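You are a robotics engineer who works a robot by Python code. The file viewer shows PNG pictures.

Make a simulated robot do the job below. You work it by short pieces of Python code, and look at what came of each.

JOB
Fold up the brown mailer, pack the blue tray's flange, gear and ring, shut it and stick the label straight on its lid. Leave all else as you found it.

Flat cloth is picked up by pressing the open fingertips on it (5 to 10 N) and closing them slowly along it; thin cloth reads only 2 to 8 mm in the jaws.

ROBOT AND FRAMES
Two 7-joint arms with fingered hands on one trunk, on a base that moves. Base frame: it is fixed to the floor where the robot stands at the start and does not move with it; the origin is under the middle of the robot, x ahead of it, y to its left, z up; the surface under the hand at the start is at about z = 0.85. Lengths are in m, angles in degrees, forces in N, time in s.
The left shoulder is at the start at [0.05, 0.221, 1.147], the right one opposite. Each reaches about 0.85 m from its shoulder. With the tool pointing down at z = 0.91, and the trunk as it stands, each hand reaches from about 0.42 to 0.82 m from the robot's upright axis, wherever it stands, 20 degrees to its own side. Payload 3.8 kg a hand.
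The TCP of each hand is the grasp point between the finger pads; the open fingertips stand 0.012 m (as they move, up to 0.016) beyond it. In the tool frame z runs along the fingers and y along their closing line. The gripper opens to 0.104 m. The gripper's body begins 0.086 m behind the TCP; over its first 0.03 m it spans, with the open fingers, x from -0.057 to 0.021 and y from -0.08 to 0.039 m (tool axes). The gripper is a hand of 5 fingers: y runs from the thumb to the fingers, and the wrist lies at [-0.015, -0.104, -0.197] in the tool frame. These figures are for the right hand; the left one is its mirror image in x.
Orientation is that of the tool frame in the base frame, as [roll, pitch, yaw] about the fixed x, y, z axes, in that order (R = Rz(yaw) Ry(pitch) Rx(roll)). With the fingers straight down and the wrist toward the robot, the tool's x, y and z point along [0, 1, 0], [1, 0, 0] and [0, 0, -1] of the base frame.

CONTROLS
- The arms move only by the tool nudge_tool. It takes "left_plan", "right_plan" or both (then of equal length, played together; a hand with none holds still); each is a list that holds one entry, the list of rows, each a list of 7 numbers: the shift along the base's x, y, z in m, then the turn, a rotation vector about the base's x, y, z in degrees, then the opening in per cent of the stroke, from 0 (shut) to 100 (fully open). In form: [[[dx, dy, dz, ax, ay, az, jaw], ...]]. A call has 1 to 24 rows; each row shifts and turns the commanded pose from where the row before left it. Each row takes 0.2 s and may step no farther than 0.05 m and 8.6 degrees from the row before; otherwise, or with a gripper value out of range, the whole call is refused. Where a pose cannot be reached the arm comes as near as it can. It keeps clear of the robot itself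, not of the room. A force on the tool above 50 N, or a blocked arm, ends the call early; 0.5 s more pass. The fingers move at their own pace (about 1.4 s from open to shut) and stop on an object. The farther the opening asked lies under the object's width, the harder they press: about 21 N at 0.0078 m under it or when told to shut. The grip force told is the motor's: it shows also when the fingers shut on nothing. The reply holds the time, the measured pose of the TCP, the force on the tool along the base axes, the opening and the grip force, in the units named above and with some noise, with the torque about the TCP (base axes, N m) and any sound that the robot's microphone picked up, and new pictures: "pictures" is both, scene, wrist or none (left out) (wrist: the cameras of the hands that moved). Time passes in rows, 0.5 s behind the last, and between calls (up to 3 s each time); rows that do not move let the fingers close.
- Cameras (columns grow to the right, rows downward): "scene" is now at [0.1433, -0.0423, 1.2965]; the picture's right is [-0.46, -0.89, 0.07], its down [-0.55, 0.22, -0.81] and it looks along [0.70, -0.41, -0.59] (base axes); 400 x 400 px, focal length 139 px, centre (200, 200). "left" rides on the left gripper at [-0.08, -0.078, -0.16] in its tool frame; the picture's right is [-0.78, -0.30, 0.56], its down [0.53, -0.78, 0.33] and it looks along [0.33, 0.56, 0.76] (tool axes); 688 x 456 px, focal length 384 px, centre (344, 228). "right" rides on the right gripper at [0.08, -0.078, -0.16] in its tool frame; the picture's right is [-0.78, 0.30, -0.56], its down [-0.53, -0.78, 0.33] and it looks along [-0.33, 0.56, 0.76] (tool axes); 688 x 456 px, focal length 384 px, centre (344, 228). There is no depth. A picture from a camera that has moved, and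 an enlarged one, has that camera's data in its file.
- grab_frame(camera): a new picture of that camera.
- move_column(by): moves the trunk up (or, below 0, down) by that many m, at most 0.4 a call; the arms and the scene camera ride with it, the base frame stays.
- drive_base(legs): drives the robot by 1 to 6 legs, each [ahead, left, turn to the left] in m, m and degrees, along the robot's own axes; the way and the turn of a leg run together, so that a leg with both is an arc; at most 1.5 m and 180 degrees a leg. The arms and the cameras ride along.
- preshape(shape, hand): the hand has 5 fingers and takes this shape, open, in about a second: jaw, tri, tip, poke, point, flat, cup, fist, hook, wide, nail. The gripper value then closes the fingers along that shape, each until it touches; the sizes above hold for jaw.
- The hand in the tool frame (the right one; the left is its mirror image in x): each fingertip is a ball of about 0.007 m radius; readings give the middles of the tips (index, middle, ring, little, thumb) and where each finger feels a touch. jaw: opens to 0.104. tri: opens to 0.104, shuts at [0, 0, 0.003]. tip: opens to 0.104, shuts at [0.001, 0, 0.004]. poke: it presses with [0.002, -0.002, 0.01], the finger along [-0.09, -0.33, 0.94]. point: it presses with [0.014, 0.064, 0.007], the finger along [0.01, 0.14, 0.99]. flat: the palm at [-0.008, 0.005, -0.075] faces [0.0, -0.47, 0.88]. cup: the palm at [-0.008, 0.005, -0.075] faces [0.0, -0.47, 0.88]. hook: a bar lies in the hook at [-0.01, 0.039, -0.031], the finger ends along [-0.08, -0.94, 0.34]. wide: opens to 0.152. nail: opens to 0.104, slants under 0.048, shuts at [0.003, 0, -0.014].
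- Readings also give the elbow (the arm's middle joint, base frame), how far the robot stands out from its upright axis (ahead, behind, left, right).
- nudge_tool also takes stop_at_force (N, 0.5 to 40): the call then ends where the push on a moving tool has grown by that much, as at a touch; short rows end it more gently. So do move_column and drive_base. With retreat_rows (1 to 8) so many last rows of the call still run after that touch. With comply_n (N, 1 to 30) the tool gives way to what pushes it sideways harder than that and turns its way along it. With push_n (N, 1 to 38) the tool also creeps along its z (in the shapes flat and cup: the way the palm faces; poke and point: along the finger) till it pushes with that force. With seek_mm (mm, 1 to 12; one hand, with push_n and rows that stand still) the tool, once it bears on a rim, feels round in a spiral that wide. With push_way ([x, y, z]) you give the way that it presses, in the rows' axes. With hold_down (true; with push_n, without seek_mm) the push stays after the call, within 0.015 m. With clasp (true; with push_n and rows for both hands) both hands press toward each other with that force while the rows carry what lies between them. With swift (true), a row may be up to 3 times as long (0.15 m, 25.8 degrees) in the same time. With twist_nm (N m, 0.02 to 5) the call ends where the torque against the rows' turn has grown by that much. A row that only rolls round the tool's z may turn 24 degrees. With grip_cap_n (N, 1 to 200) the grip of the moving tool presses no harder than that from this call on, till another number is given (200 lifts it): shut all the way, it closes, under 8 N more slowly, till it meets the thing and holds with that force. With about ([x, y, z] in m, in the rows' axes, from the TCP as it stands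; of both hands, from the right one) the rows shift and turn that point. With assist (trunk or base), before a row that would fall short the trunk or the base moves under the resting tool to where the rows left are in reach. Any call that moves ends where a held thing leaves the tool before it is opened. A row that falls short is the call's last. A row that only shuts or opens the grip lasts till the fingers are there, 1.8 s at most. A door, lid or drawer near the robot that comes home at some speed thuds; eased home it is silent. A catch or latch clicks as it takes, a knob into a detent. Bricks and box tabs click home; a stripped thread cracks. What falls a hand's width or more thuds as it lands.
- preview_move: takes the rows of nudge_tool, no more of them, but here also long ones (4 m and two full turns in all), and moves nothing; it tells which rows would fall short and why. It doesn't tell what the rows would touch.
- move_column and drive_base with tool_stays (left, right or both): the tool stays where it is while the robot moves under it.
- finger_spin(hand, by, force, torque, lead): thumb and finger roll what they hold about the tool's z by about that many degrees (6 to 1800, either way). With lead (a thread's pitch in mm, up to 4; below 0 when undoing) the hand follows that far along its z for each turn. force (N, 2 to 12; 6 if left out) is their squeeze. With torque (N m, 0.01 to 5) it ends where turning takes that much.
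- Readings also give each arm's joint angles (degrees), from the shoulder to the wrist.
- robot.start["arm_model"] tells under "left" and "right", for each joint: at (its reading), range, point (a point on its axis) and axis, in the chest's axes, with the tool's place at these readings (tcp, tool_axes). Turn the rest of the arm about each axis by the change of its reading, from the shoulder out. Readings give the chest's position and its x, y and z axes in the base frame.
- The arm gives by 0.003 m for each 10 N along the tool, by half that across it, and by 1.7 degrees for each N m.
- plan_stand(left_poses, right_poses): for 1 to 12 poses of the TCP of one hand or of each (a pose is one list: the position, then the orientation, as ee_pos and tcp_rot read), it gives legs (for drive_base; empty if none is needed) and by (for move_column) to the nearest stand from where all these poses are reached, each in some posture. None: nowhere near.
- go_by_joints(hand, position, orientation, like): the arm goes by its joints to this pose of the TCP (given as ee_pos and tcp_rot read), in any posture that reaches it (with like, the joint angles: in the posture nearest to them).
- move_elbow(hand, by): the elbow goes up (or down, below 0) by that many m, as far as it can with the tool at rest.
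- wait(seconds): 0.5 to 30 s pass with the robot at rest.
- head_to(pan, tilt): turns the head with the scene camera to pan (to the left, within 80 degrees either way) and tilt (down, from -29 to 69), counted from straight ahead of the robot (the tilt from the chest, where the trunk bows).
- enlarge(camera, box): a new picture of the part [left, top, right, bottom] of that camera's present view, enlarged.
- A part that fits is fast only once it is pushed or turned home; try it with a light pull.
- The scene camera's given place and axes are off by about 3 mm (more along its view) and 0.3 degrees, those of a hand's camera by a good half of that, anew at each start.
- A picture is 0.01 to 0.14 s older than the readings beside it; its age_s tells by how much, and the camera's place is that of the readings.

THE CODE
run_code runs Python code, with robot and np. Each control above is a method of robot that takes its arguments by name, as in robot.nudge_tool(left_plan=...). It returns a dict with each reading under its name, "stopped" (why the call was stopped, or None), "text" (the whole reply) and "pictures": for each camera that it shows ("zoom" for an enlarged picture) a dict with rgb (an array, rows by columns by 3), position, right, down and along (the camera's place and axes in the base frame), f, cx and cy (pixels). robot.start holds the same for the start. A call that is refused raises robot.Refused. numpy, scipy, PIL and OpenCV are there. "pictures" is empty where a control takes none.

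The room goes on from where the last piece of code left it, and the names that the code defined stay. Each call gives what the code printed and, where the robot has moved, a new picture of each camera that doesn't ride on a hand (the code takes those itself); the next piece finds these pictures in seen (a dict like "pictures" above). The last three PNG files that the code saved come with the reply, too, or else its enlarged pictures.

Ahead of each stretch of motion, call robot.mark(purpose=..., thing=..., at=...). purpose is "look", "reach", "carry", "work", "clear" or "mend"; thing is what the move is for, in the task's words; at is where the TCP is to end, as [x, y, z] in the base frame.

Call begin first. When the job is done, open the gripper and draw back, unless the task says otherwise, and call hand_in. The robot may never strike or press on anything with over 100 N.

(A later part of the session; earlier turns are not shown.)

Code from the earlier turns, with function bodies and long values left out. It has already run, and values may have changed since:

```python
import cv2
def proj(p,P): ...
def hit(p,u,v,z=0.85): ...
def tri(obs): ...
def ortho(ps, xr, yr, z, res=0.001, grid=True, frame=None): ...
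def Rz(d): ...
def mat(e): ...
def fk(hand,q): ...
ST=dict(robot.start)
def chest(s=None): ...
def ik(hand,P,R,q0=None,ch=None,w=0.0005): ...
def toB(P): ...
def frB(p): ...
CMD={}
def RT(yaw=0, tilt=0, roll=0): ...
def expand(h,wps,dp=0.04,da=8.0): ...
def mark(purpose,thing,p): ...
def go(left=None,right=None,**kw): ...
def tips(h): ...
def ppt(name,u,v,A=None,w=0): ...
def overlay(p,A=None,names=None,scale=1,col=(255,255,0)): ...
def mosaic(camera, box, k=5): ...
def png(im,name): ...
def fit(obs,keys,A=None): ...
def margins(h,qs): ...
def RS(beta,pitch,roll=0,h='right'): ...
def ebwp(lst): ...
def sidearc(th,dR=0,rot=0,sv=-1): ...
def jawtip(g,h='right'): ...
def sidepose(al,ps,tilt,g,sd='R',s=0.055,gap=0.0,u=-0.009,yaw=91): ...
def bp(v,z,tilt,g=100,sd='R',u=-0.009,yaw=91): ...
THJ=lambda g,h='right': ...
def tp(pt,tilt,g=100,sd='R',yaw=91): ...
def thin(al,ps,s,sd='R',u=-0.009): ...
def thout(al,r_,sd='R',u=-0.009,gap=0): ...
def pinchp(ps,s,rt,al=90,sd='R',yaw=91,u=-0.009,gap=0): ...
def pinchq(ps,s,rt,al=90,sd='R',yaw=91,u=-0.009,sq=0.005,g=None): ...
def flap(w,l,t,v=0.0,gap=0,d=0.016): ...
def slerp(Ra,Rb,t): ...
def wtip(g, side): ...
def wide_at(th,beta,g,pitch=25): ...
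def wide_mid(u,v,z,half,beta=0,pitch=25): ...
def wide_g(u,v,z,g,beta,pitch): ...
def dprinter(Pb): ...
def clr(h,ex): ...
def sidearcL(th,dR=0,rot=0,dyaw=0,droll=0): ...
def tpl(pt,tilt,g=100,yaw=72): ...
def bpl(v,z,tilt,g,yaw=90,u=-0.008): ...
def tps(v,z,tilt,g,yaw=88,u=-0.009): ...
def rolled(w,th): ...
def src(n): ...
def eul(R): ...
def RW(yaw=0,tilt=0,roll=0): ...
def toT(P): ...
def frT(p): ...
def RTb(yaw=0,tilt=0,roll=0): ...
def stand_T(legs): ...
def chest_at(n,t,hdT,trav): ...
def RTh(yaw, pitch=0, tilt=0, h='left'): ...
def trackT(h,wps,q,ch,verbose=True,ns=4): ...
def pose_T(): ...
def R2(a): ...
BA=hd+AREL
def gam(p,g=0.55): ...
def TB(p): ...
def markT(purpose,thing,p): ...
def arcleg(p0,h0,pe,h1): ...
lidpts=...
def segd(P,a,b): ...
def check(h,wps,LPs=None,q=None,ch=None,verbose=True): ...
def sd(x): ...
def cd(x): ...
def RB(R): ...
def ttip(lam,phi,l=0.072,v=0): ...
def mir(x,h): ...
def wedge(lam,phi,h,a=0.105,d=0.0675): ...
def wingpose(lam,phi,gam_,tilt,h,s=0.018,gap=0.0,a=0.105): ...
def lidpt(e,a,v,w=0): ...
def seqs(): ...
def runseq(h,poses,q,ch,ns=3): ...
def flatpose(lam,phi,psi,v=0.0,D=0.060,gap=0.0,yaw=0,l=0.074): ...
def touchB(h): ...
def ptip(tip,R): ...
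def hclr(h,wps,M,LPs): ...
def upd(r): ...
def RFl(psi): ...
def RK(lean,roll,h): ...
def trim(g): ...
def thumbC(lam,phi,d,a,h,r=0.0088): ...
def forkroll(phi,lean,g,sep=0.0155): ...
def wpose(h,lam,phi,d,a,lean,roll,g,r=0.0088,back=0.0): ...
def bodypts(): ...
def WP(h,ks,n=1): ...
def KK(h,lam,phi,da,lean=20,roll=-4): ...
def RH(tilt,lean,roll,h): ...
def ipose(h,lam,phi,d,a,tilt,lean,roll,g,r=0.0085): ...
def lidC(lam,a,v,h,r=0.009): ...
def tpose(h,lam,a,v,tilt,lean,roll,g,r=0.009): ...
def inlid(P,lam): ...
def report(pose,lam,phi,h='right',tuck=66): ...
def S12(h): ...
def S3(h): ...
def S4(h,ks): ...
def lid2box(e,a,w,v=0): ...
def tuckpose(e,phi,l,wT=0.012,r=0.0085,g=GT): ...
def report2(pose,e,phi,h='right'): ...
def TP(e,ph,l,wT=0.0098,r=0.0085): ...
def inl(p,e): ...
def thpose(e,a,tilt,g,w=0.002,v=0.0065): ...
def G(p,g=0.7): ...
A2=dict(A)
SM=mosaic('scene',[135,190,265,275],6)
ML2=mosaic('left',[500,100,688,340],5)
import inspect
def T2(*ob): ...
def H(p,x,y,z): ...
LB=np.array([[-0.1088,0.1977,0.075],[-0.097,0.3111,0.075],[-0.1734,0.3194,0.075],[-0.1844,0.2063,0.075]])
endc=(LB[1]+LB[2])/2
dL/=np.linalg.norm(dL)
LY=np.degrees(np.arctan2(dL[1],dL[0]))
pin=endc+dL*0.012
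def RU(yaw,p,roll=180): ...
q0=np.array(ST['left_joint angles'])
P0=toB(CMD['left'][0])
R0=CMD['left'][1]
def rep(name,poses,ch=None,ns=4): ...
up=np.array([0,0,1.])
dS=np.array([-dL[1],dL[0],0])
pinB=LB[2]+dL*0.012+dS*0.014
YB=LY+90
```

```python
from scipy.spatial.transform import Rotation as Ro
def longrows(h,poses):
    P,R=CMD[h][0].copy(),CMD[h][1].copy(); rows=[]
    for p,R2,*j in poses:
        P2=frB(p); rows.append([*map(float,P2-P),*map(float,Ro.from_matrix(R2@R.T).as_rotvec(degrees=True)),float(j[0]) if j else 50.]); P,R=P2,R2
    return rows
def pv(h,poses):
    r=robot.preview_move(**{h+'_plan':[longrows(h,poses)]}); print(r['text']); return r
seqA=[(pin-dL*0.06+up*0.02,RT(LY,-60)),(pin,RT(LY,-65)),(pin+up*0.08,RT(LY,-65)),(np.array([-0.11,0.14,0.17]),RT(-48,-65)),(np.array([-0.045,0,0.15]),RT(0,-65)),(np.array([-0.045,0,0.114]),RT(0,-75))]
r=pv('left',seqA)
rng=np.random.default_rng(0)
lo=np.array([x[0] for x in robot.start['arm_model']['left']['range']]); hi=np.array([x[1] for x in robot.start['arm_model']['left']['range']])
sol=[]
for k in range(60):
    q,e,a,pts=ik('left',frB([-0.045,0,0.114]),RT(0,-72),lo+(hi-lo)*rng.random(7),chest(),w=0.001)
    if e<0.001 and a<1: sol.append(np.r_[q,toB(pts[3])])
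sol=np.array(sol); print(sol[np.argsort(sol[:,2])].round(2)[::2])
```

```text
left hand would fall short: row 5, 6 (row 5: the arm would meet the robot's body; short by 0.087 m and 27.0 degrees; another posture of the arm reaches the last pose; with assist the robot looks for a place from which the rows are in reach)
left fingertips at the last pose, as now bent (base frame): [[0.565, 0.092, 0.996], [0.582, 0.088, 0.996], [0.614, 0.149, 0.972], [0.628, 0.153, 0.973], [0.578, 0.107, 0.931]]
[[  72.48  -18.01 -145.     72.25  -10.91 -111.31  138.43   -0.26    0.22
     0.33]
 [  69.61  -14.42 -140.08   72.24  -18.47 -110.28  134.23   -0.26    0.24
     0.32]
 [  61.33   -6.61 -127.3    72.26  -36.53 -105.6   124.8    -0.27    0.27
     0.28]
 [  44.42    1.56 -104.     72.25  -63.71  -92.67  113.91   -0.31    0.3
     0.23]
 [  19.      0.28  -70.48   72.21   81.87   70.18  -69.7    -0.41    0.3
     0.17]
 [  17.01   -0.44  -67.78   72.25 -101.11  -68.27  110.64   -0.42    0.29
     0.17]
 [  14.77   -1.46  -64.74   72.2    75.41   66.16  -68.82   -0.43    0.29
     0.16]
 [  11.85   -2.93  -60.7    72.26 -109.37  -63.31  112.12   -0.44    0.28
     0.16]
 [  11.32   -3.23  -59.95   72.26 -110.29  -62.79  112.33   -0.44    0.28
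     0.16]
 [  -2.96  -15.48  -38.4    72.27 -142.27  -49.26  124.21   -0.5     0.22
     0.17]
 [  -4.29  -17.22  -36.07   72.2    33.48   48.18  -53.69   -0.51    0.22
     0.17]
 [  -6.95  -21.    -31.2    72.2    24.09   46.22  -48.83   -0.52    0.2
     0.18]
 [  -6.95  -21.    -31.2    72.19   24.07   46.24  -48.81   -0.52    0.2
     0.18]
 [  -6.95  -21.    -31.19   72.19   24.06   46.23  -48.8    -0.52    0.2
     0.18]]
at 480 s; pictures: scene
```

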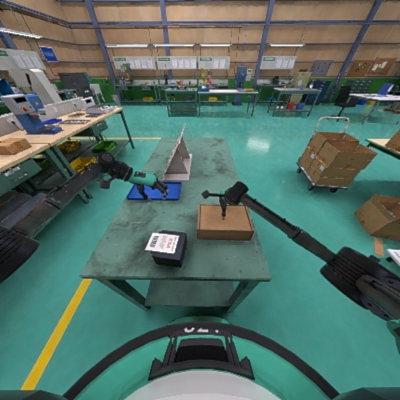

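```python
for d,b in ((0.12,0.0),(0.18,0.0),(0.24,0.0),(0.15,0.05)):
    o=np.array([b,d,0]); pl=np.array([-0.045,0,0.16])+o
    seq=[(pin-dL*0.06+up*0.02,RT(LY,-60)),(pin,RT(LY,-65)),(pin+up*0.08,RT(LY,-65)),((pin+up*0.09+pl)/2,RT(-48,-65)),(pl,RT(0,-65)),(pl-up*0.046,RT(0,-76)),(pl-up*0.04-[0.05,0,0],RT(0,-76))]
    print(d,b); r=robot.preview_move(left_plan=[longrows('left',seq)]); print(r['text'].split('\n')[0]); 
    qs,er,el=runseq('left',seq,q0,chest(),ns=6); print(er.max().round(4),qs[18::3].round(0),el[-7].round(2))
print(r.keys())
```

```text
0.12 0.0
left hand would fall short: row 5, 6, 7 (row 5: the arm would meet the robot's body; short by 0.039 m and 18.0 degrees; another posture of the arm reaches the last pose; with assist the robot looks for a place from which the rows are in reach)
0.0118 [[ -13.   30.   -9.  109.  139.  -36. -111.]
 [ -20.    6.  -13.  115.  130.  -14. -127.]
 [ -23.  -21.  -15.  110.  145.  -12. -170.]
 [ -21.  -21.  -11.  102.  147.  -24. -170.]
 [ -18.  -21.   -6.   93.  148.  -36. -170.]
 [ -23.  -21.   -8.   97.  148.  -37. -170.]
 [ -28.  -21.   -9.  101.  147.  -38. -170.]] [-0.57  0.21  0.18]
0.18 0.0
left hand would fall short: row 5, 6, 7 (row 5: the arm would meet the robot's body; short by 0.018 m and 12.0 degrees; another posture of the arm reaches the last pose; with assist the robot looks for a place from which the rows are in reach)
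0.0049 [[ -14.   32.   -6.  107.  142.  -39. -110.]
 [ -20.   11.   -8.  116.  134.  -17. -124.]
 [ -24.  -21.  -10.  112.  147.  -14. -170.]
 [ -22.  -21.   -5.  104.  149.  -26. -170.]
 [ -18.  -21.   -1.   94.  150.  -38. -170.]
 [ -24.  -21.   -2.   98.  150.  -39. -170.]
 [ -29.  -21.   -4.  102.  150.  -40. -170.]] [-0.57  0.21  0.18]
0.24 0.0
left hand would fall short: row 5, 6, 7 (row 5: the arm would meet the robot's body; short by 0.007 m and 6.0 degrees; another posture of the arm reaches the last pose; with assist the robot looks for a place from which the rows are in reach)
0.0001 [[ -15.   34.   -2.  105.  145.  -43. -110.]
 [ -21.   16.   -3.  115.  138.  -20. -122.]
 [ -23.  -19.   -2.  114.  129.  -15. -147.]
 [ -21.  -21.    2.  106.  142.  -28. -160.]
 [ -18.  -21.    5.   96.  148.  -40. -166.]
 [ -23.  -21.    4.  100.  148.  -40. -166.]
 [ -28.  -21.    3.  104.  149.  -41. -166.]] [-0.57  0.21  0.18]
0.15 0.05
left hand would fall short: row 5, 6, 7 (row 5: the arm would meet the robot's body; short by 0.032 m and 15.0 degrees; another posture of the arm reaches the last pose; with assist the robot looks for a place from which the rows are in reach)
0.0086 [[  -8.   30.   -9.  104.  140.  -38. -109.]
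 [ -12.    9.  -12.  109.  131.  -14. -123.]
 [ -13.  -21.   -9.  103.  147.  -10. -170.]
 [ -11.  -21.   -5.   95.  149.  -23. -170.]
 [  -8.  -21.   -1.   86.  149.  -36. -170.]
 [ -14.  -21.   -3.   90.  149.  -36. -170.]
 [ -19.  -21.   -4.   95.  149.  -36. -170.]] [-0.52  0.21  0.17]
dict_keys(['stopped', 'text', 'left hand would fall short', 'left fingertips at the last pose, as now bent (base frame)', 'pictures'])
at 480 s; pictures: scene
```

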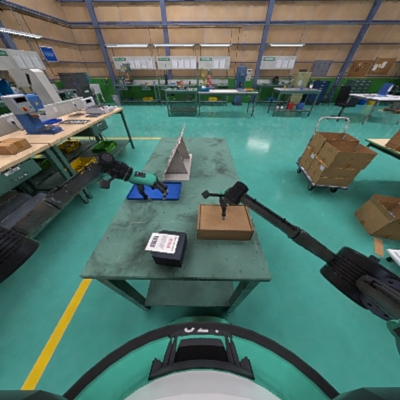

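```python
def FKB(h,q):
    c,C=chest(); p,r_,pts=fk(h,q); return toB(c+C@p),C@r_,np.array([toB(c+C@x) for x in pts])
qa,*_=ik('left',frB(pin+up*0.08),RT(LY,-65),np.array([21,42,-26,68,148,-97,-102.]),w=0.003)
qb,*_=ik('left',frB([-0.05,0,0.165]),RT(0,-66),np.array([19,0,-70,72,82,70,-70.]),w=0.003); print(qa.round(0),qb.round(0))
path=[]
for s in np.linspace(0,1,11):
    p,R,pts=FKB('left',qa+(qb-qa)*s); Rb=Rz(BA).T@R; path.append((p,R))
    far=p+Rb@np.array([0,-0.01,0.1])
    print(round(s,1),p.round(3),'z',Rb[:,2].round(2),'x',Rb[:,0].round(2),'far',far.round(3),'elb',pts[3].round(2))
seq=[(pin-dL*0.06+up*0.02,RT(LY,-60)),(pin,RT(LY,-65))]+path+[(np.array([-0.045,0,0.114]),RT(0,-76)),(np.array([-0.09,0,0.12]),RT(0,-76))]
r=robot.preview_move(left_plan=[longrows('left',seq)]); print(r['text'])
```

```text
[  21.   42.  -26.   68.  148.  -97. -102.] [ 16.   3. -67.  89.  92.  65. -87.]
0.0 [-0.136  0.303  0.155] z [-0.09 -0.9  -0.42] x [ 0.99 -0.1   0.  ] far [-0.145  0.217  0.104] elb [-0.41  0.51  0.24]
0.1 [-0.105  0.246  0.11 ] z [-0.01 -0.86 -0.52] x [ 0.99  0.05 -0.09] far [-0.107  0.166  0.05 ] elb [-0.41  0.49  0.23]
0.2 [-0.08   0.195  0.068] z [ 0.08 -0.79 -0.61] x [ 0.97  0.2  -0.13] far [-0.074  0.121 -0.   ] elb [-0.41  0.47  0.21]
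0.3 [-0.058  0.149  0.034] z [ 0.18 -0.71 -0.69] x [ 0.93  0.35 -0.12] far [-0.044  0.085 -0.042] elb [-0.41  0.45  0.2 ]
0.4 [-0.04   0.11   0.011] z [ 0.28 -0.61 -0.74] x [ 0.87  0.5  -0.08] far [-0.016  0.055 -0.07 ] elb [-0.41  0.43  0.19]
0.5 [-0.025  0.076  0.002] z [ 0.4  -0.51 -0.76] x [ 0.78  0.63 -0.01] far [ 0.01   0.031 -0.08 ] elb [-0.41  0.41  0.18]
0.6 [-0.014  0.047  0.009] z [ 0.53 -0.41 -0.74] x [0.67 0.74 0.07] far [ 0.033  0.012 -0.072] elb [-0.41  0.39  0.18]
0.7 [-0.009  0.024  0.032] z [ 0.65 -0.31 -0.69] x [0.53 0.84 0.12] far [ 0.051 -0.002 -0.044] elb [-0.41  0.37  0.17]
0.8 [-0.012  0.008  0.068] z [ 0.76 -0.21 -0.61] x [0.36 0.92 0.14] far [ 0.059 -0.01  -0.001] elb [-0.41  0.35  0.17]
0.9 [-0.025 -0.     0.115] z [ 0.85 -0.11 -0.51] x [0.18 0.98 0.1 ] far [ 0.055 -0.009  0.055] elb [-0.42  0.33  0.17]
1.0 [-0.05  -0.     0.165] z [ 0.91  0.   -0.41] x [-0.  1. -0.] far [ 0.037 -0.     0.115] elb [-0.42  0.31  0.16]
left hand would fall short: row 13 (row 13: the arm would meet the other arm; short by 0.027 m and 6.0 degrees; another posture of the arm reaches the last pose; with assist the robot looks for a place from which the rows are in reach)
left fingertips at the last pose, as now bent (base frame): [[0.576, 0.136, 1.002], [0.593, 0.132, 1.002], [0.625, 0.193, 0.977], [0.639, 0.196, 0.978], [0.589, 0.15, 0.937]]
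at 480 s; pictures: scene
```

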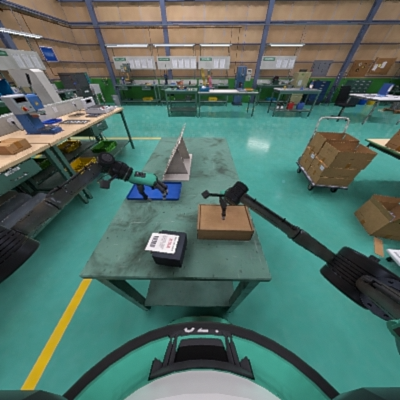

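```python
pin=endc+dL*0.013; pin[2]=0.077; RP=RT(LY,-63)
wl=[(pin-dL*0.06+up*0.04+dS*0.02,RT(LY+3,-50),34),(pin-dL*0.038+up*0.004,RP,26,2)]
Pr=toB(CMD['right'][0]); 
wr=[(Pr+up*0.010,None,88,4),(Pr+up*0.022,None,88,4)]
r=go(left=wl,right=wr,preview=True); print(r['text'].split('\n')[0])
res,qs=check('left',wl,LPs=lidpts(A2))
if 'fall short' not in r['text'] or 'no row' in r['text']:
    mark('reach','label',wl[-1][0])
    r=go(left=wl,right=wr)
    SM=mosaic('scene',[70,175,265,280],6); png(G(SM,0.8),'a.png')
    LL=mosaic('left',[260,100,600,400],3); png(G(LL,0.8),'b.png')
    MR=robot.grab_frame(camera='right')['pictures']['right']; png(overlay(MR,A2,scale=2),'c.png')
```

```text
8 rows; preview: every row is in reach
left fingertips at the last pose, as now bent (base frame): [[0.913, 0.118, 0.96], [0.907, 0.102, 0.96], [0.968, 0.063, 0.951], [0.971, 0.049, 0.953], [0.94, 0.1, 0.9]]
right fingertips at the last pose, as now bent (base frame): [[0.556, -0.03, 0.956], [0.54, -0.027, 0.956], [0.523, -0.023, 0.96], [0.509, -0.019, 0.977], [0.576, 0.074, 0.953]]
every row is in reach
left ikerr 0.0 upper/fore/cam-lid [0.429 0.386 0.352] printer 0.172 elbow z 0.241 margins [ 95.  58. 104.  38.  23.   5.  57.] q end [  31.   35.  -32.   40.  141. -110. -115.]
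t 482.4 stopped: None
  >> left joints allow a turn about the tool's z of: [10.0, -110.0]
  >> right joints allow a turn about the tool's z of: [80.0, -130.0]
  >> stops so far: 1
left box [-0.1316  0.3411  0.0807] F(box) [0.5 0.  1. ] w 0.0251 g 0.0 tri q [31.1, 34.3, -30.8, 39.0, 140.2, -111.0, -114.4] elb [-0.37  0.47  0.24]
    left joints allow a turn about the tool's z of [10.0, -110.0]
    idx [-0.1413  0.3297  0.0974] thumb [-0.131   0.3478  0.0616]
right box [0.0368 0.0067 0.1085] F(box) [-0.2  0.7 -0.4] w 0.0911 g 0.0 jaw q [42.8, 29.9, -51.4, 96.3, 20.3, -75.6, 51.0] elb [-0.3  -0.24  0.26]
    right joints allow a turn about the tool's z of [80.0, -130.0]
    idx [0.0897 0.0124 0.1061] thumb [-0.0168  0.0068  0.1041]
    left cmd-meas mm [-1.1 -0.9  0.3] deg 0.4
    right cmd-meas mm [ 1.4 -0.2 -0.5] deg 0.5
at 482 s; pictures: scene, a.png, b.png, c.png
```

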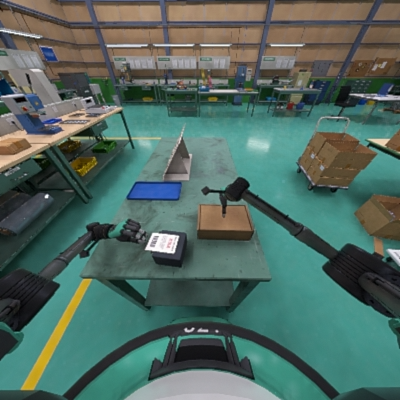

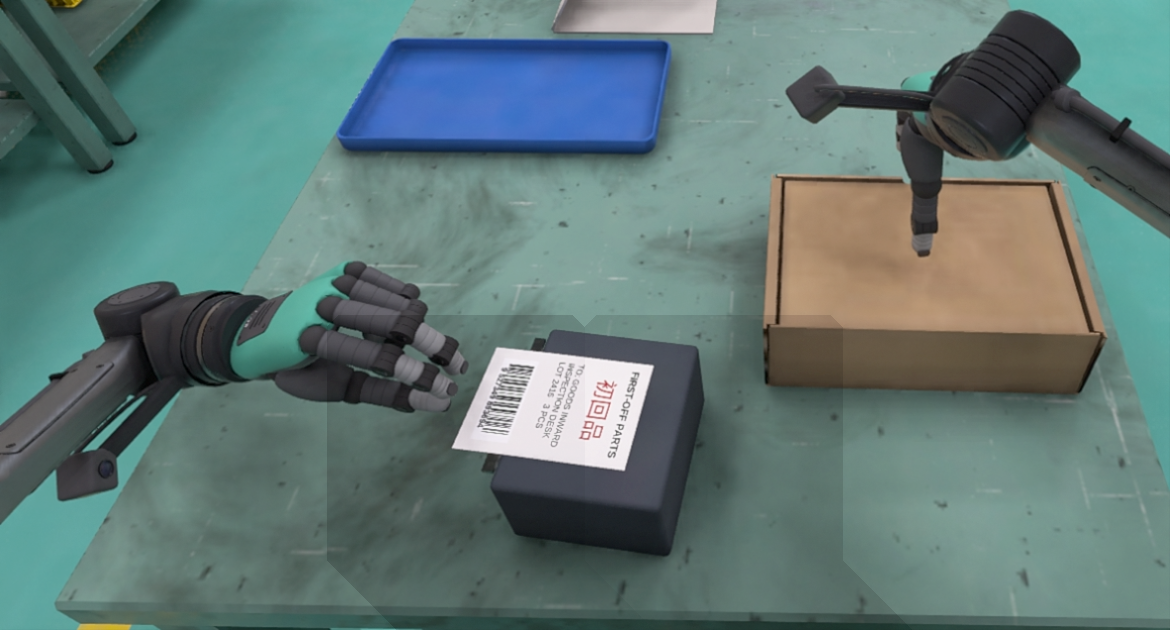

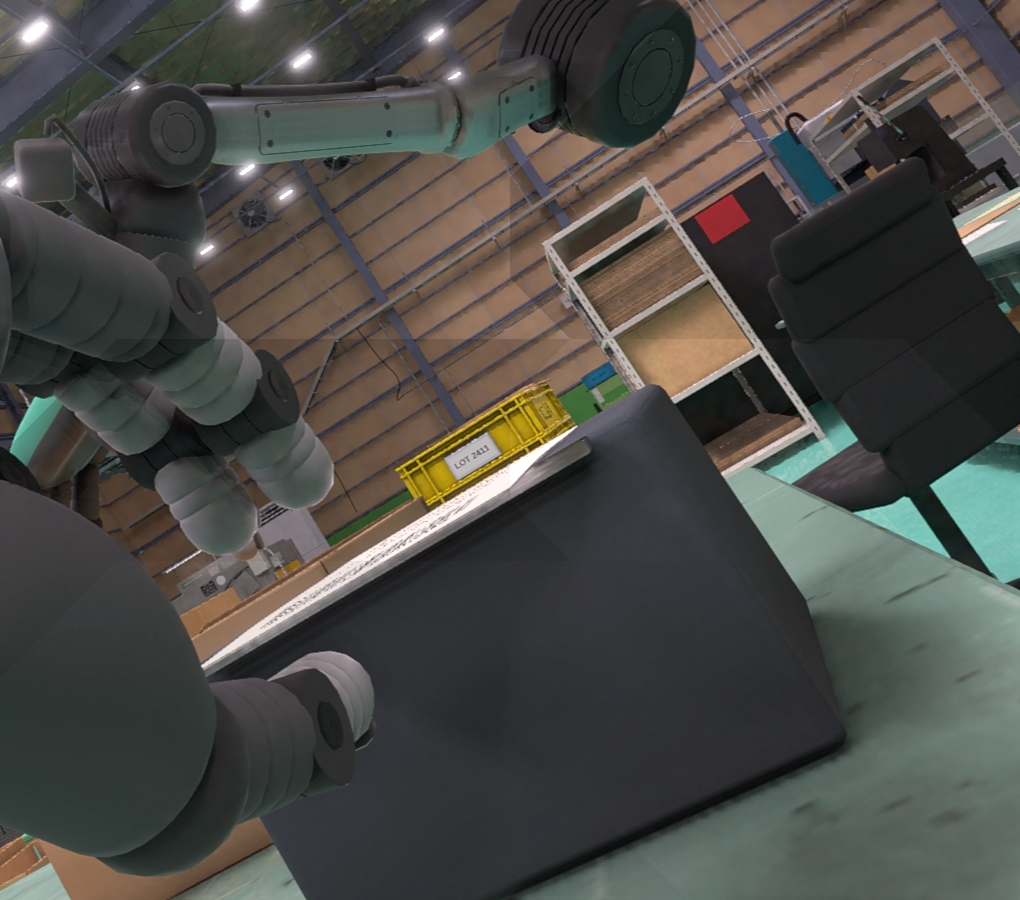

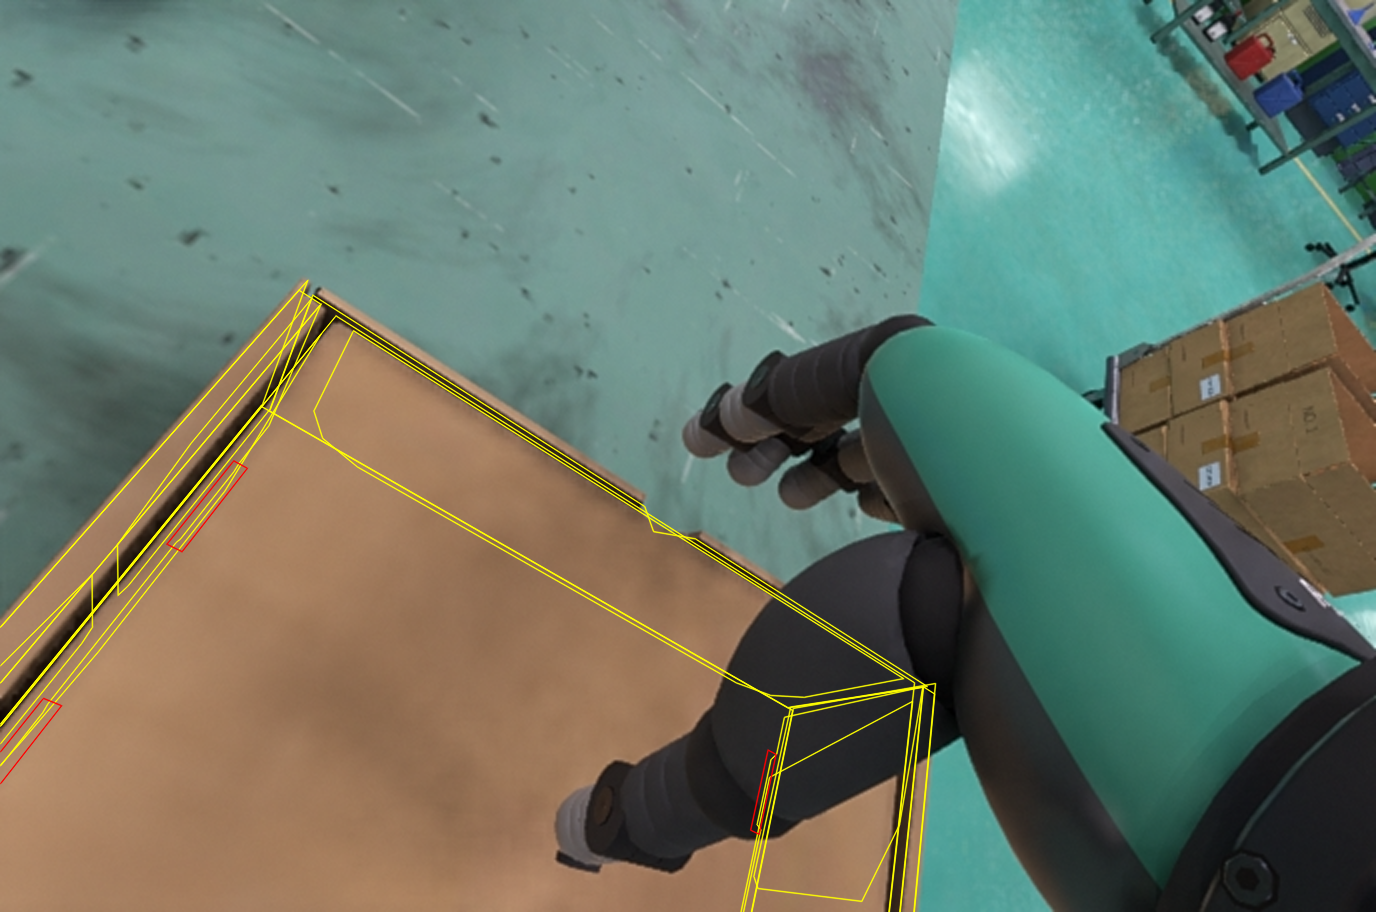

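```python
Z=mosaic('left',[300,215,470,345],5)
im=G(Z,0.9).copy()
for p in list(LB)+[endc]:
    x,y=proj(Z,frB(p)); cv2.circle(im,(int(x),int(y)),4,(255,0,0),1)
for p in tips('left')[[0,1,4]]:
    x,y=proj(Z,frB(p)); cv2.circle(im,(int(x),int(y)),4,(0,255,255),1)
png(im,'a.png'); print(toB(np.array(Z['position'])),tips('left').round(4))
S2=mosaic('scene',[130,220,196,270],6); im=G(S2,0.9).copy()
for p in list(LB)+[endc]+list(tips('left')[[0,1,4]]):
    x,y=proj(S2,frB(p)); cv2.circle(im,(int(x),int(y)),3,(255,0,0),1)
png(cv2.resize(im,None,fx=2,fy=2),'b.png')
```

```text
[-0.19496968  0.52476485  0.0842    ] [[-0.1413  0.3297  0.0974]
 [-0.1236  0.3273  0.0973]
 [-0.102   0.3915  0.099 ]
 [-0.0906  0.3961  0.1012]
 [-0.131   0.3478  0.0616]]
at 482 s; pictures: a.png, b.png
```

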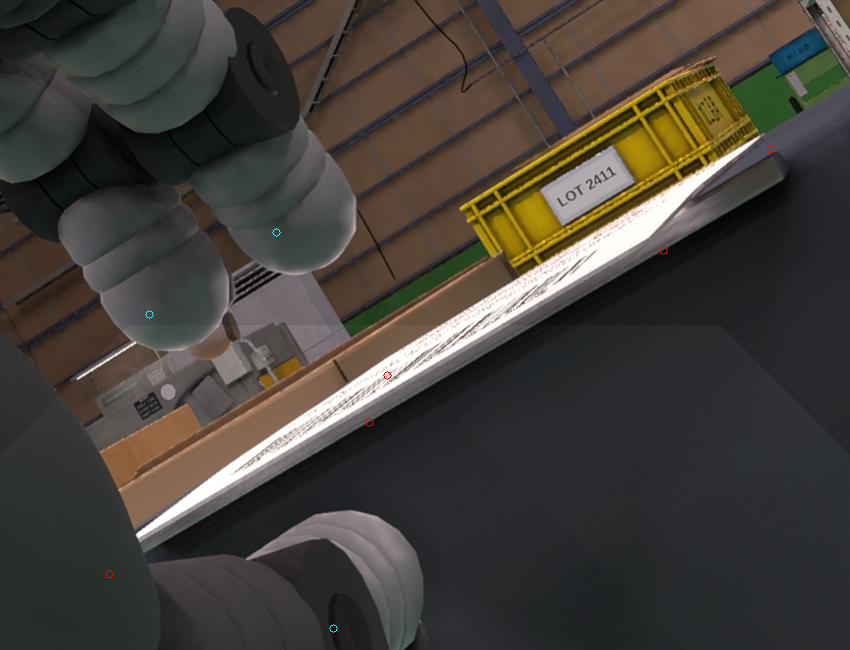

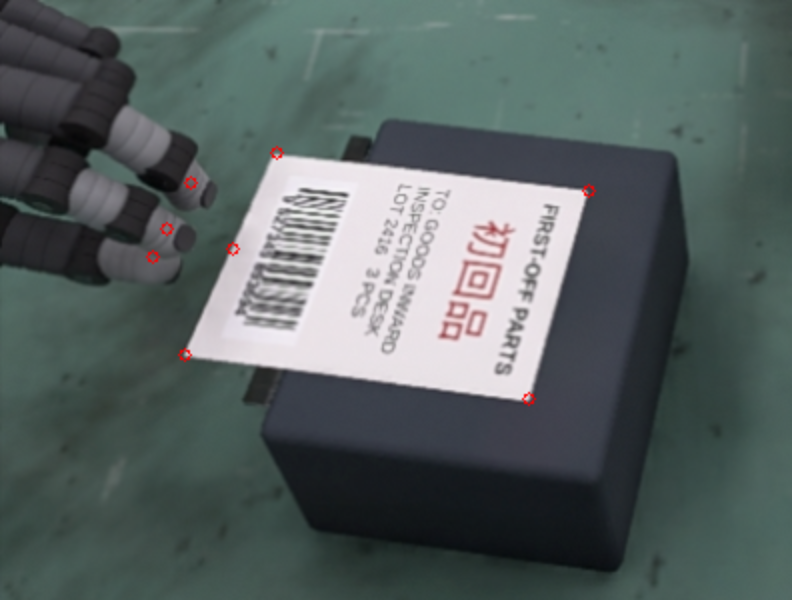

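```python
pin=endc+dL*0.0135-dS*0.0008; pin[2]=0.078
RW=RT(75,0); PW=np.array([0.06,-0.115,0.16])
wl=[(pin,RP,26,5),(pin,RP,13,2),(pin,RP,0,3)]
wr=[(PW,RW,45,10)]
r=go(left=wl,right=wr,preview=True); print(r['text'].split('\n')[0])
if 'every row is in reach' in r['text']:
    mark('reach','label',pin)
    r=go(left=wl,right=wr,grip_cap_n=12)
    S2=mosaic('scene',[130,215,196,275],6); png(cv2.resize(G(S2,0.9),None,fx=2,fy=2),'b.png')
    Z=mosaic('left',[280,170,520,370],4); png(G(Z,0.9),'a.png'); print(touchB('left'))
```

```text
10 rows; preview: every row is in reach
left fingertips at the last pose, as now bent (base frame): [[0.883, 0.13, 0.945], [0.876, 0.114, 0.946], [0.932, 0.077, 0.948], [0.935, 0.064, 0.95], [0.898, 0.116, 0.91]]
right fingertips at the last pose, as now bent (base frame): [[0.488, 0.009, 1.006], [0.481, -0.006, 1.006], [0.473, -0.021, 1.01], [0.466, -0.034, 1.027], [0.393, 0.056, 1.007]]
every row is in reach
t 484.9 stopped: None
  >> left joints allow a turn about the tool's z of: [20.0, -110.0]
  >> right joints allow a turn about the tool's z of: [200.0, -40.0]
  >> stops so far: 1
left box [-0.1361  0.3006  0.0794] F(box) [ 0.4 -2.2  1. ] w 0.0 g 11.9 tri q [26.4, 35.2, -32.2, 49.6, 142.6, -103.4, -113.0] elb [-0.39  0.48  0.23]
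    left_touch [[-0.009, 0.0009, 0.0064], [0.0078, 0.0009, 0.0063], None, None, [-0.0006, -0.0036, -0.0039]]
    left joints allow a turn about the tool's z of [20.0, -110.0]
    idx [-0.1453  0.2949  0.0833] thumb [-0.1354  0.301   0.0705]
right box [ 0.0595 -0.1155  0.1596] F(box) [-0.1  0.6 -0.4] w 0.0469 g 0.0 jaw q [57.7, 38.0, -43.7, 64.2, 88.3, -79.4, -61.0] elb [-0.28 -0.28  0.33]
    right joints allow a turn about the tool's z of [200.0, -40.0]
    idx [ 0.0621 -0.0839  0.1558] thumb [ 0.0512 -0.146   0.156 ]
    left cmd-meas mm [-1.3  1.3 -1.4] deg 0.4
    right cmd-meas mm [0.5 0.5 0.4] deg 0.2
[array([-0.1456,  0.2953,  0.0774]), array([-0.1289,  0.2938,  0.0773]), None, None, array([-0.1362,  0.3057,  0.0779])]
at 485 s; pictures: scene, b.png, a.png
```

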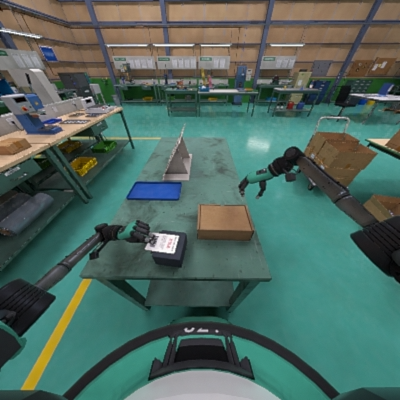

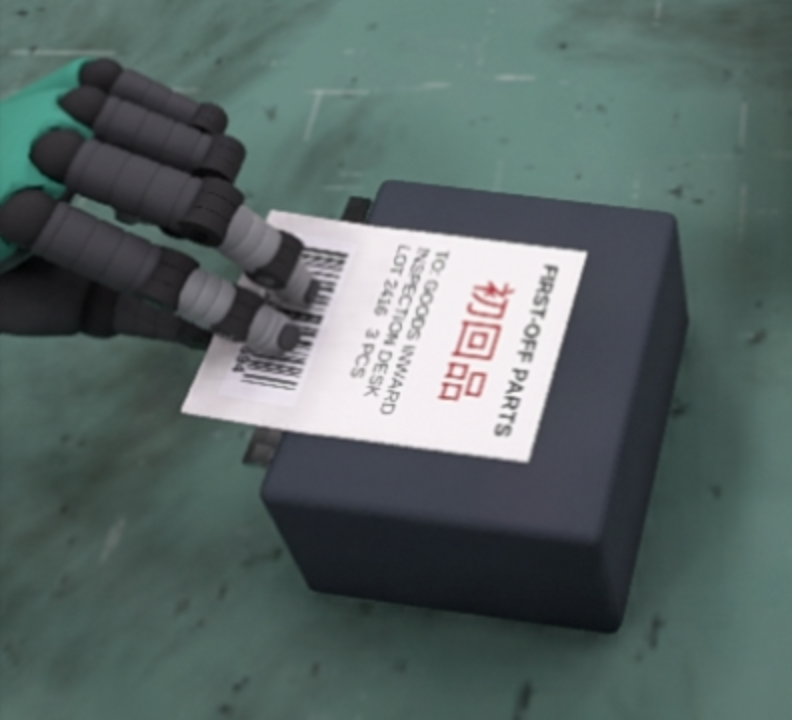

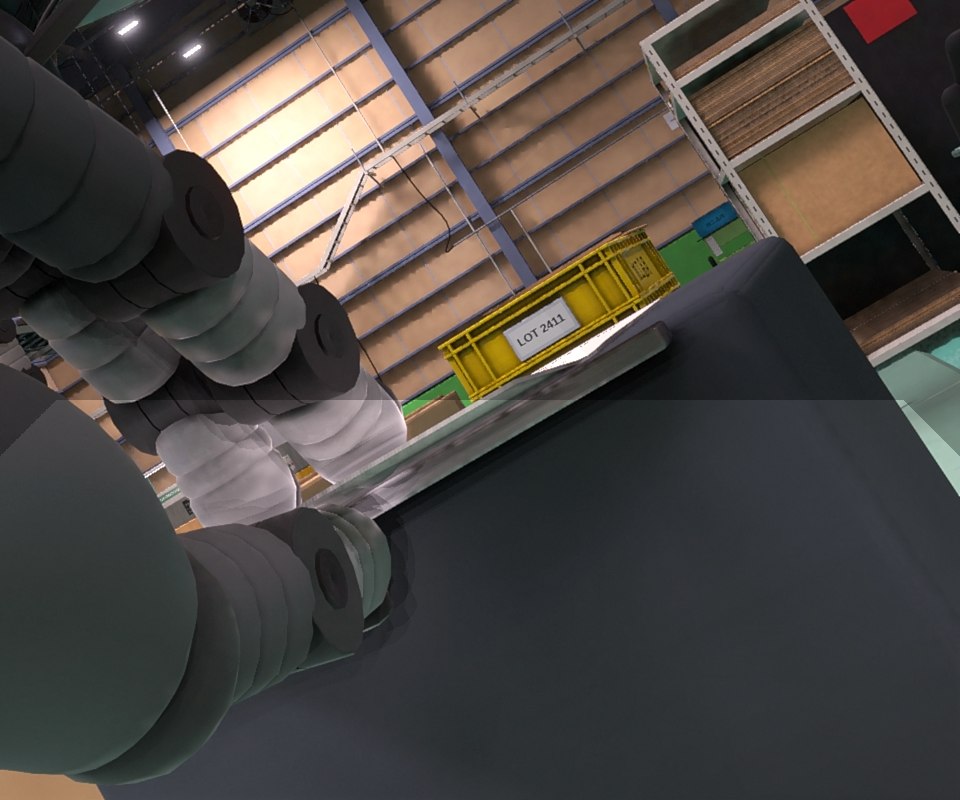

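```python
q0=np.array(ST['left_joint angles'])
for tm in (-63,-55,-48,-40,-32):
  for zm in (0.19,):
    seq=[(pin+up*0.085,RT(LY,-60)),(np.array([-0.10,0.19,zm]),RT(-62,tm)),(np.array([-0.07,0.08,zm]),RT(-32,tm)),(np.array([-0.05,0.0,0.17]),RT(0,-63)),(np.array([-0.045,0,0.114]),RT(0,-76)),(np.array([-0.09,0,0.12]),RT(0,-76))]
    r=robot.preview_move(left_plan=[longrows('left',seq)]); print(tm,zm,r['text'].split('\n')[0][:200])
    qs,er,el=runseq('left',seq,q0,chest(),ns=10); print('    ',er.max().round(4),'min|q6|',np.abs(qs[:,5]).min().round(0),'max step',np.abs(np.diff(qs,axis=0)).max().round(0),qs[30].round(0),qs[40].round(0))
```

```text
-63 0.19 every row is in reach
     0.0271 min|q6| 0.0 max step 17.0 [ -19.  -21.  -27.  106.  142.   -2. -170.] [ -15.  -21.  -16.   88.  146.  -30. -170.]
-55 0.19 every row is in reach
     0.0 min|q6| 2.0 max step 6.0 [  9.  -1. -58.  92.  88.  56. -92.] [ 16.  -2. -66.  68.  72.  70. -64.]
-48 0.19 every row is in reach
     0.0 min|q6| 1.0 max step 10.0 [ 27.   7. -77.  92. 107.  74. -89.] [ 29.   1. -84.  68.  91.  81. -66.]
-40 0.19 left hand would fall short: row 4 (row 4: the arm would meet the robot's body; short by 0.049 m and 23.0 degrees; another posture of the arm reaches the last pose; with assist the robot looks for a pl
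     0.0001 min|q6| 8.0 max step 46.0 [  -4.  -11.  -46.   92. -110.  -42.   92.] [   8.   -7.  -54.   68. -124.  -62.  120.]
-32 0.19 every row is in reach
     0.0 min|q6| 24.0 max step 17.0 [   0.   -7.  -50.   92. -103.  -47.   90.] [  11.   -5.  -58.   68. -118.  -64.  118.]
at 485 s; pictures: scene
```

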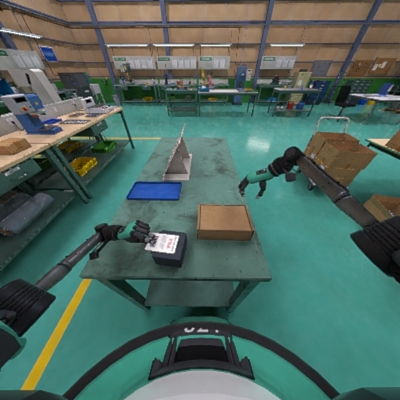

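```python
wl=[(pin+up*0.015,RP,0,2),(pin+up*0.05+dL*0.006,RT(LY,-62),0,2),(pin+up*0.085+dL*0.012,RT(LY,-60),0,1)]
mark('carry','label',wl[-1][0])
r=go(left=wl,stop_at_force=7)
S2=mosaic('scene',[120,200,196,275],6); png(cv2.resize(G(S2,0.9),None,fx=2,fy=2),'b.png')
Z=mosaic('left',[260,150,560,420],3); png(G(Z,0.9),'a.png'); print(touchB('left'))
```

```text
t 488.8 stopped: None
  >> left joints allow a turn about the tool's z of: [80.0, -90.0]
  >> stops so far: 1
left box [-0.1375  0.2884  0.1641] F(box) [0.7 0.5 0.4] w 0.0 g 12.2 tri q [20.9, 45.6, -27.8, 75.4, 147.2, -91.1, -100.5] elb [-0.42  0.52  0.25]
    left_touch [[-0.0081, -0.0002, 0.0033], [0.0084, 0.0016, 0.0026], None, None, [0.0001, 0.0003, 0.0015]]
    left joints allow a turn about the tool's z of [80.0, -90.0]
    idx [-0.1458  0.283   0.1662] thumb [-0.1375  0.2889  0.1585]
    left cmd-meas mm [-1.1  1.6 -1.1] deg 0.4
[array([-0.1458,  0.2864,  0.1623]), array([-0.1294,  0.2845,  0.1642]), None, None, array([-0.1375,  0.2869,  0.1636])]
at 489 s; pictures: scene, b.png, a.png
```

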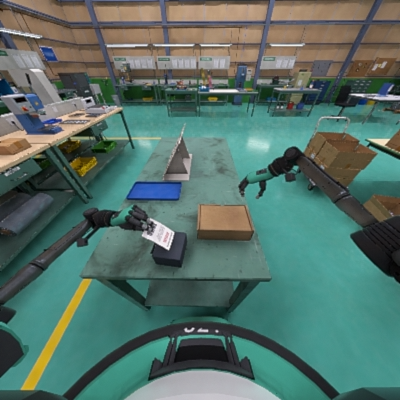

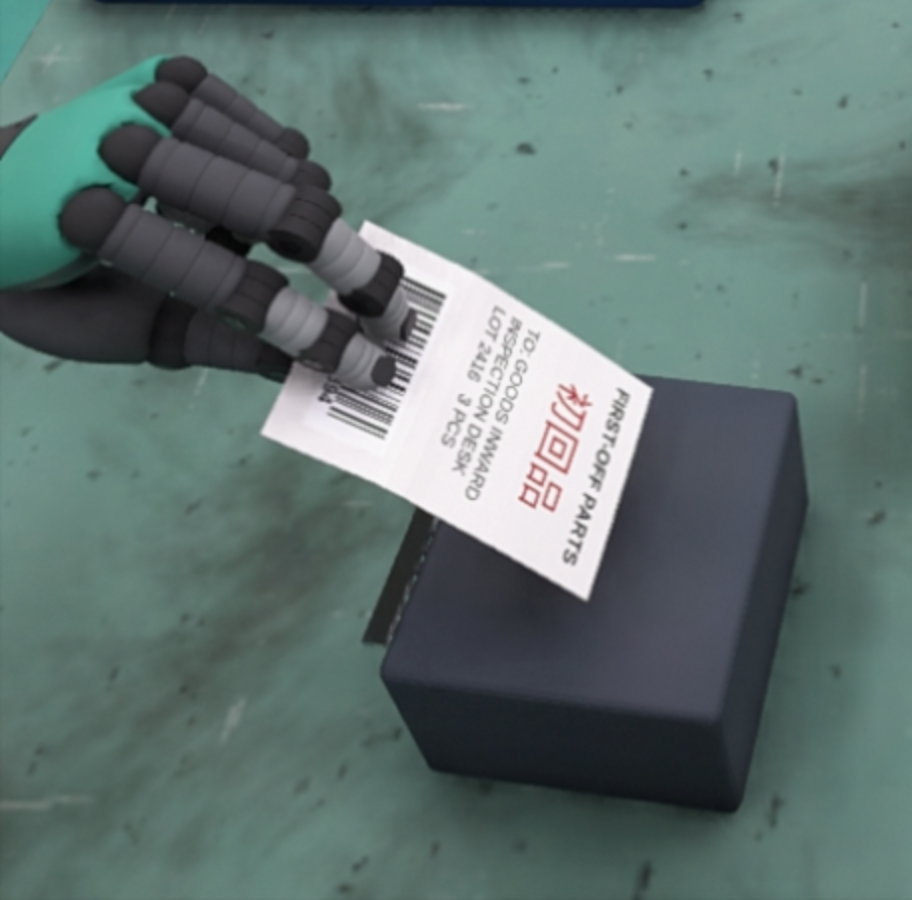

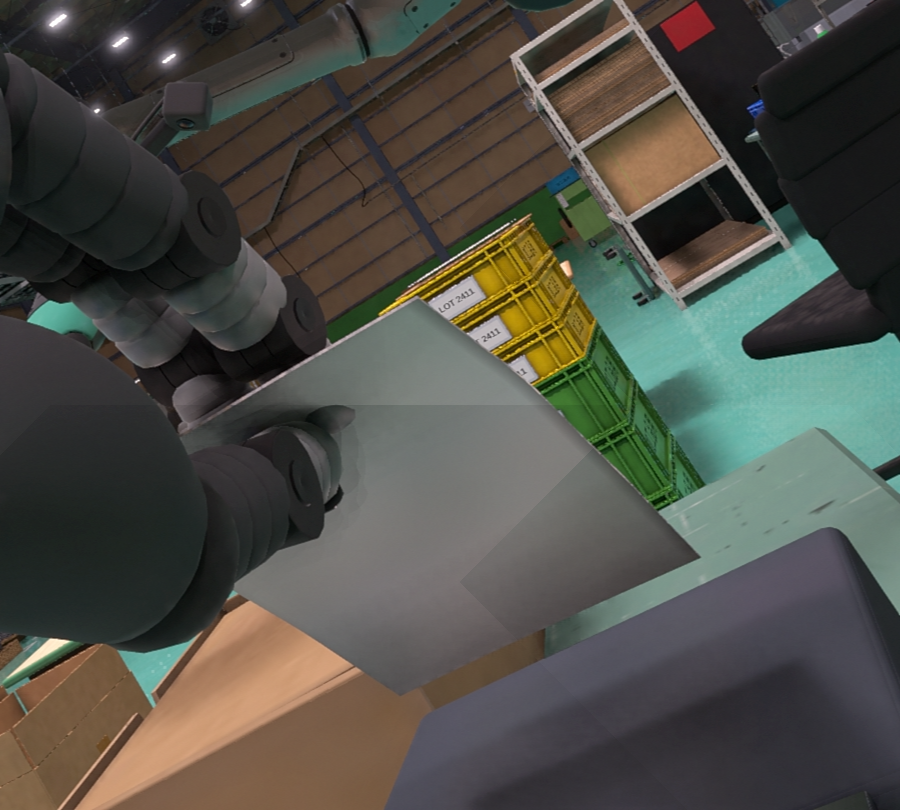

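```python
c_nh,e1=T2((S2,131,216.5),(Z,418,297)); c_nf,e2=T2((S2,293.5,300),(Z,699,557)); c_ff,e3=T2((S2,326.5,194),(Z,401,695))
print(c_nh.round(4),c_nf.round(4),c_ff.round(4),e1,e2,e3)
Pm=toB(np.array(ST['left_ee_pos'])); Rm=Rz(BA).T@mat(ST['left_tcp_rot'])
LT=np.array([Rm.T@(c-Pm) for c in (c_nh,c_nf,c_ff)]); print(LT.round(4),np.linalg.norm(c_nh-c_nf),np.linalg.norm(c_nf-c_ff))
d=c_ff-c_nf; print('far edge yaw',np.degrees(np.arctan2(d[1],d[0])),'roll',np.degrees(np.arcsin(d[2]/np.linalg.norm(d))))
d=c_nf-c_nh; print('side edge yaw',np.degrees(np.arctan2(d[1],d[0])),'slope',np.degrees(np.arcsin(d[2]/np.linalg.norm(d))))
SM=mosaic('scene',[190,195,262,250],6); png(cv2.resize(G(SM,0.8),None,fx=2,fy=2,interpolation=cv2.INTER_CUBIC),'a.png')
MR=mosaic('right',[60,0,420,300],3); png(G(MR,0.8),'b.png')
```

```text
[-0.1735  0.3044  0.1731] [-0.181   0.2229  0.0955] [-0.1061  0.2148  0.0969] 0.0005396880224184377 0.0006591655009153555 3.085804207484148e-05
[[-0.0375  0.0016 -0.0152]
 [-0.0366 -0.0253  0.0944]
 [ 0.0388 -0.0236  0.0941]] 0.11280091399960478 0.07542938902743768
far edge yaw -6.118853401405314 roll 1.0561753242514593
side edge yaw -95.2744152347729 slope -43.45941675115037
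at 489 s; pictures: a.png, b.png
```

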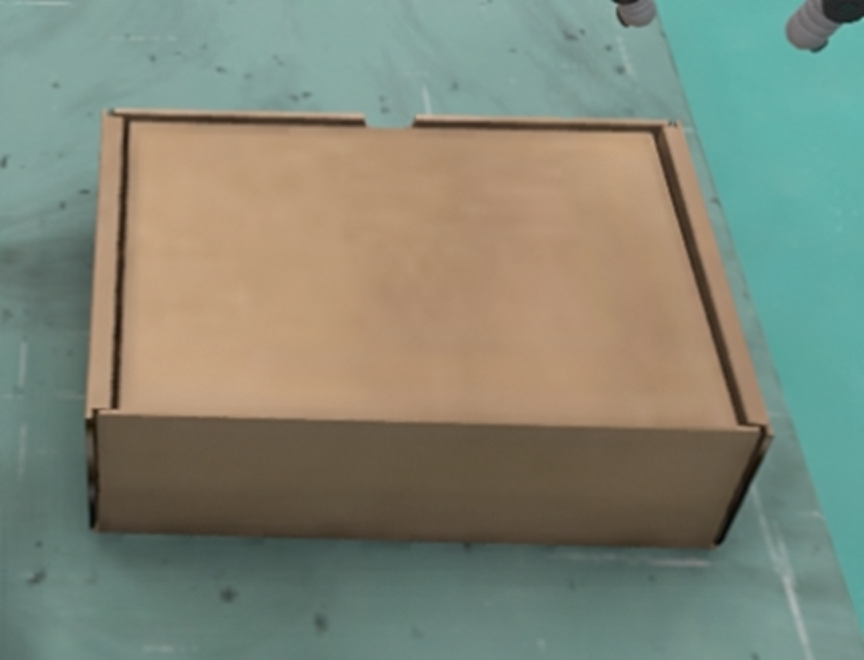

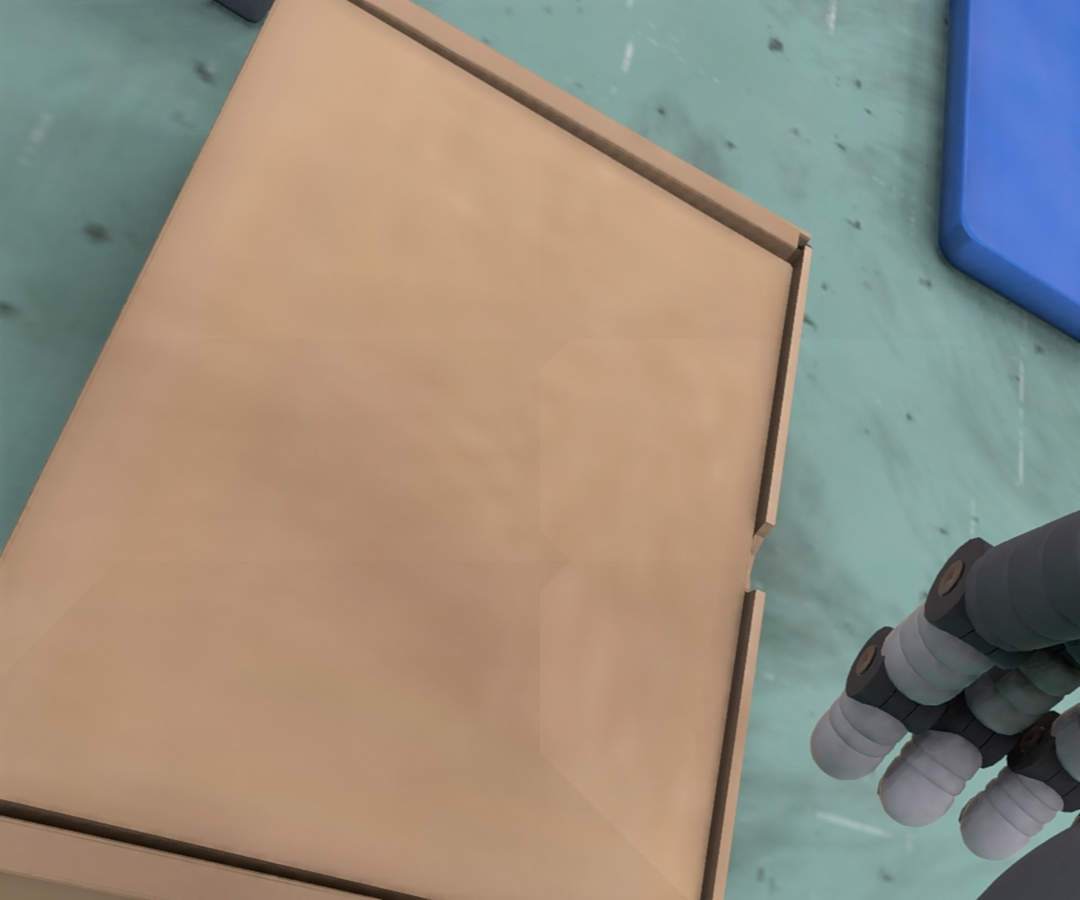

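```python
obs=[('lid',-0.304,0.1105,SM,65,61),('lid',-0.304,-0.1105,SM,326,66.5),('lid',-0.155,0.1105,SM,60,205),('lid',-0.155,-0.1105,SM,369,212),
('outL',0.078,0.199,SM,52,55.5),('outR',0.078,-0.199,SM,339.5,61.5),('outL',-0.078,0.199,SM,43,207.5),('outR',-0.078,-0.199,SM,386,218),('outL',-0.078,0.121,SM,45,265),('outR',-0.078,-0.121,SM,360,273),
('lid',-0.304,0.1105,MR,792,264),('outL',0.078,0.199,MR,810,237)]
A3=fit(obs,['du','dv','yaw','lid'],A2); print('e',180-A3['back']-A3['lid'])
for n,u,v,p,px,py in obs: print(n,u,v,(proj(p,frB(ppt(n,u,v,A3)))-[px,py]).round(1))
print(T2((SM,65,61),(MR,792,264)),T2((SM,52,55.5),(MR,810,237)))
# edge directions from the head camera alone
for a,b,z in (((60,205),(369,212),0.081),((65,61),(326,66.5),0.077),((43,207.5),(52,55.5),0.081),((386,218),(339.5,61.5),0.081)):
    p,q=H(SM,*a,z),H(SM,*b,z); print(p.round(4),q.round(4),np.degrees(np.arctan2(*(q-p)[[1,0]])).round(2))
tm=-55
wl=[(np.array([-0.10,0.19,0.19]),RT(-62,tm),0),(np.array([-0.06,0.08,0.19]),RT(-32,tm),0),(np.array([-0.021,0.0,0.157]),RT(0,-64),0)]
r=go(left=wl+[(np.array([-0.035,0,0.108]),RT(0,-64),0),(np.array([-0.08,0,0.12]),RT(0,-64),0)],preview=True); print(r['text'].split('\n')[0])
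res,qs=check('left',wl,LPs=lidpts(A2)); print(np.array(qs).round(0))
```

```text
{'du': 0.0008, 'dv': 0.0009, 'yaw': -0.1003, 'lid': 90.2241} rms 0.6
e -1.3036847779340803
lid -0.304 0.1105 [ 0.5 -0.8]
lid -0.304 -0.1105 [0.6 0.1]
lid -0.155 0.1105 [-0.5 -0.6]
lid -0.155 -0.1105 [-0.   1.2]
outL 0.078 0.199 [ 1.4 -2.2]
outR 0.078 -0.199 [-0.6 -1.3]
outL -0.078 0.199 [ 1.8 -0.7]
outR -0.078 -0.199 [-1.3 -1.5]
outL -0.078 0.121 [ 1.1 -0.3]
outR -0.078 -0.121 [-2.2  1.2]
lid -0.304 0.1105 [-3.4 -2.3]
outL 0.078 0.199 [-0.1  1.3]
(array([0.07561986, 0.11197222, 0.07476553]), np.float64(0.0007067321588904107)) (array([0.07882142, 0.12322579, 0.07804579]), np.float64(0.0008474298123356831))
[-0.0762  0.1112  0.081 ] [-0.0751 -0.1091  0.081 ] -89.7
[0.0725 0.1117 0.077 ] [ 0.0731 -0.1089  0.077 ] -89.84
[-0.0787  0.1232  0.081 ] [0.0747 0.1228 0.081 ] -0.16
[-0.0797 -0.1199  0.081 ] [ 0.0754 -0.1198  0.081 ] 0.06
18 rows; preview: every row is in reach
left fingertips at the last pose, as now bent (base frame): [[0.576, 0.132, 0.974], [0.592, 0.128, 0.975], [0.624, 0.188, 0.995], [0.637, 0.191, 0.996], [0.585, 0.136, 0.966]]
every row is in reach
left ikerr 0.0 upper/fore/cam-lid [0.339 0.137 0.119] printer 0.087 elbow z 0.157 margins [68. 21. 90. 24. 17. 35. 66.] q end [ 13.  -2. -57.  85.  87.  56. -86.]
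[[  15.   48.  -25.   84.  147.  -80. -100.]
 [  11.   49.  -23.   92.  147.  -69.  -99.]
 [   7.   49.  -22.   99.  146.  -57.  -99.]
 [   4.   50.  -21.  106.  144.  -45.  -97.]
 [   2.   50.  -23.  112.  141.  -33.  -96.]
 [   3.   48.  -28.  116.  137.  -19.  -95.]
 [   6.   46.  -36.  119.  134.   -4.  -95.]
 [  11.   42.  -45.  120.  135.   11. -100.]
 [  13.   34.  -49.  119.  135.   23. -106.]
 [   9.   26.  -49.  115.  124.   27. -104.]
 [   8.   18.  -51.  110.  112.   33. -100.]
 [   9.   11.  -53.  103.  101.   40.  -95.]
 [  11.    5.  -56.   95.   93.   47.  -90.]
 [  13.   -2.  -57.   85.   87.   56.  -86.]]
at 489 s; pictures: scene
```

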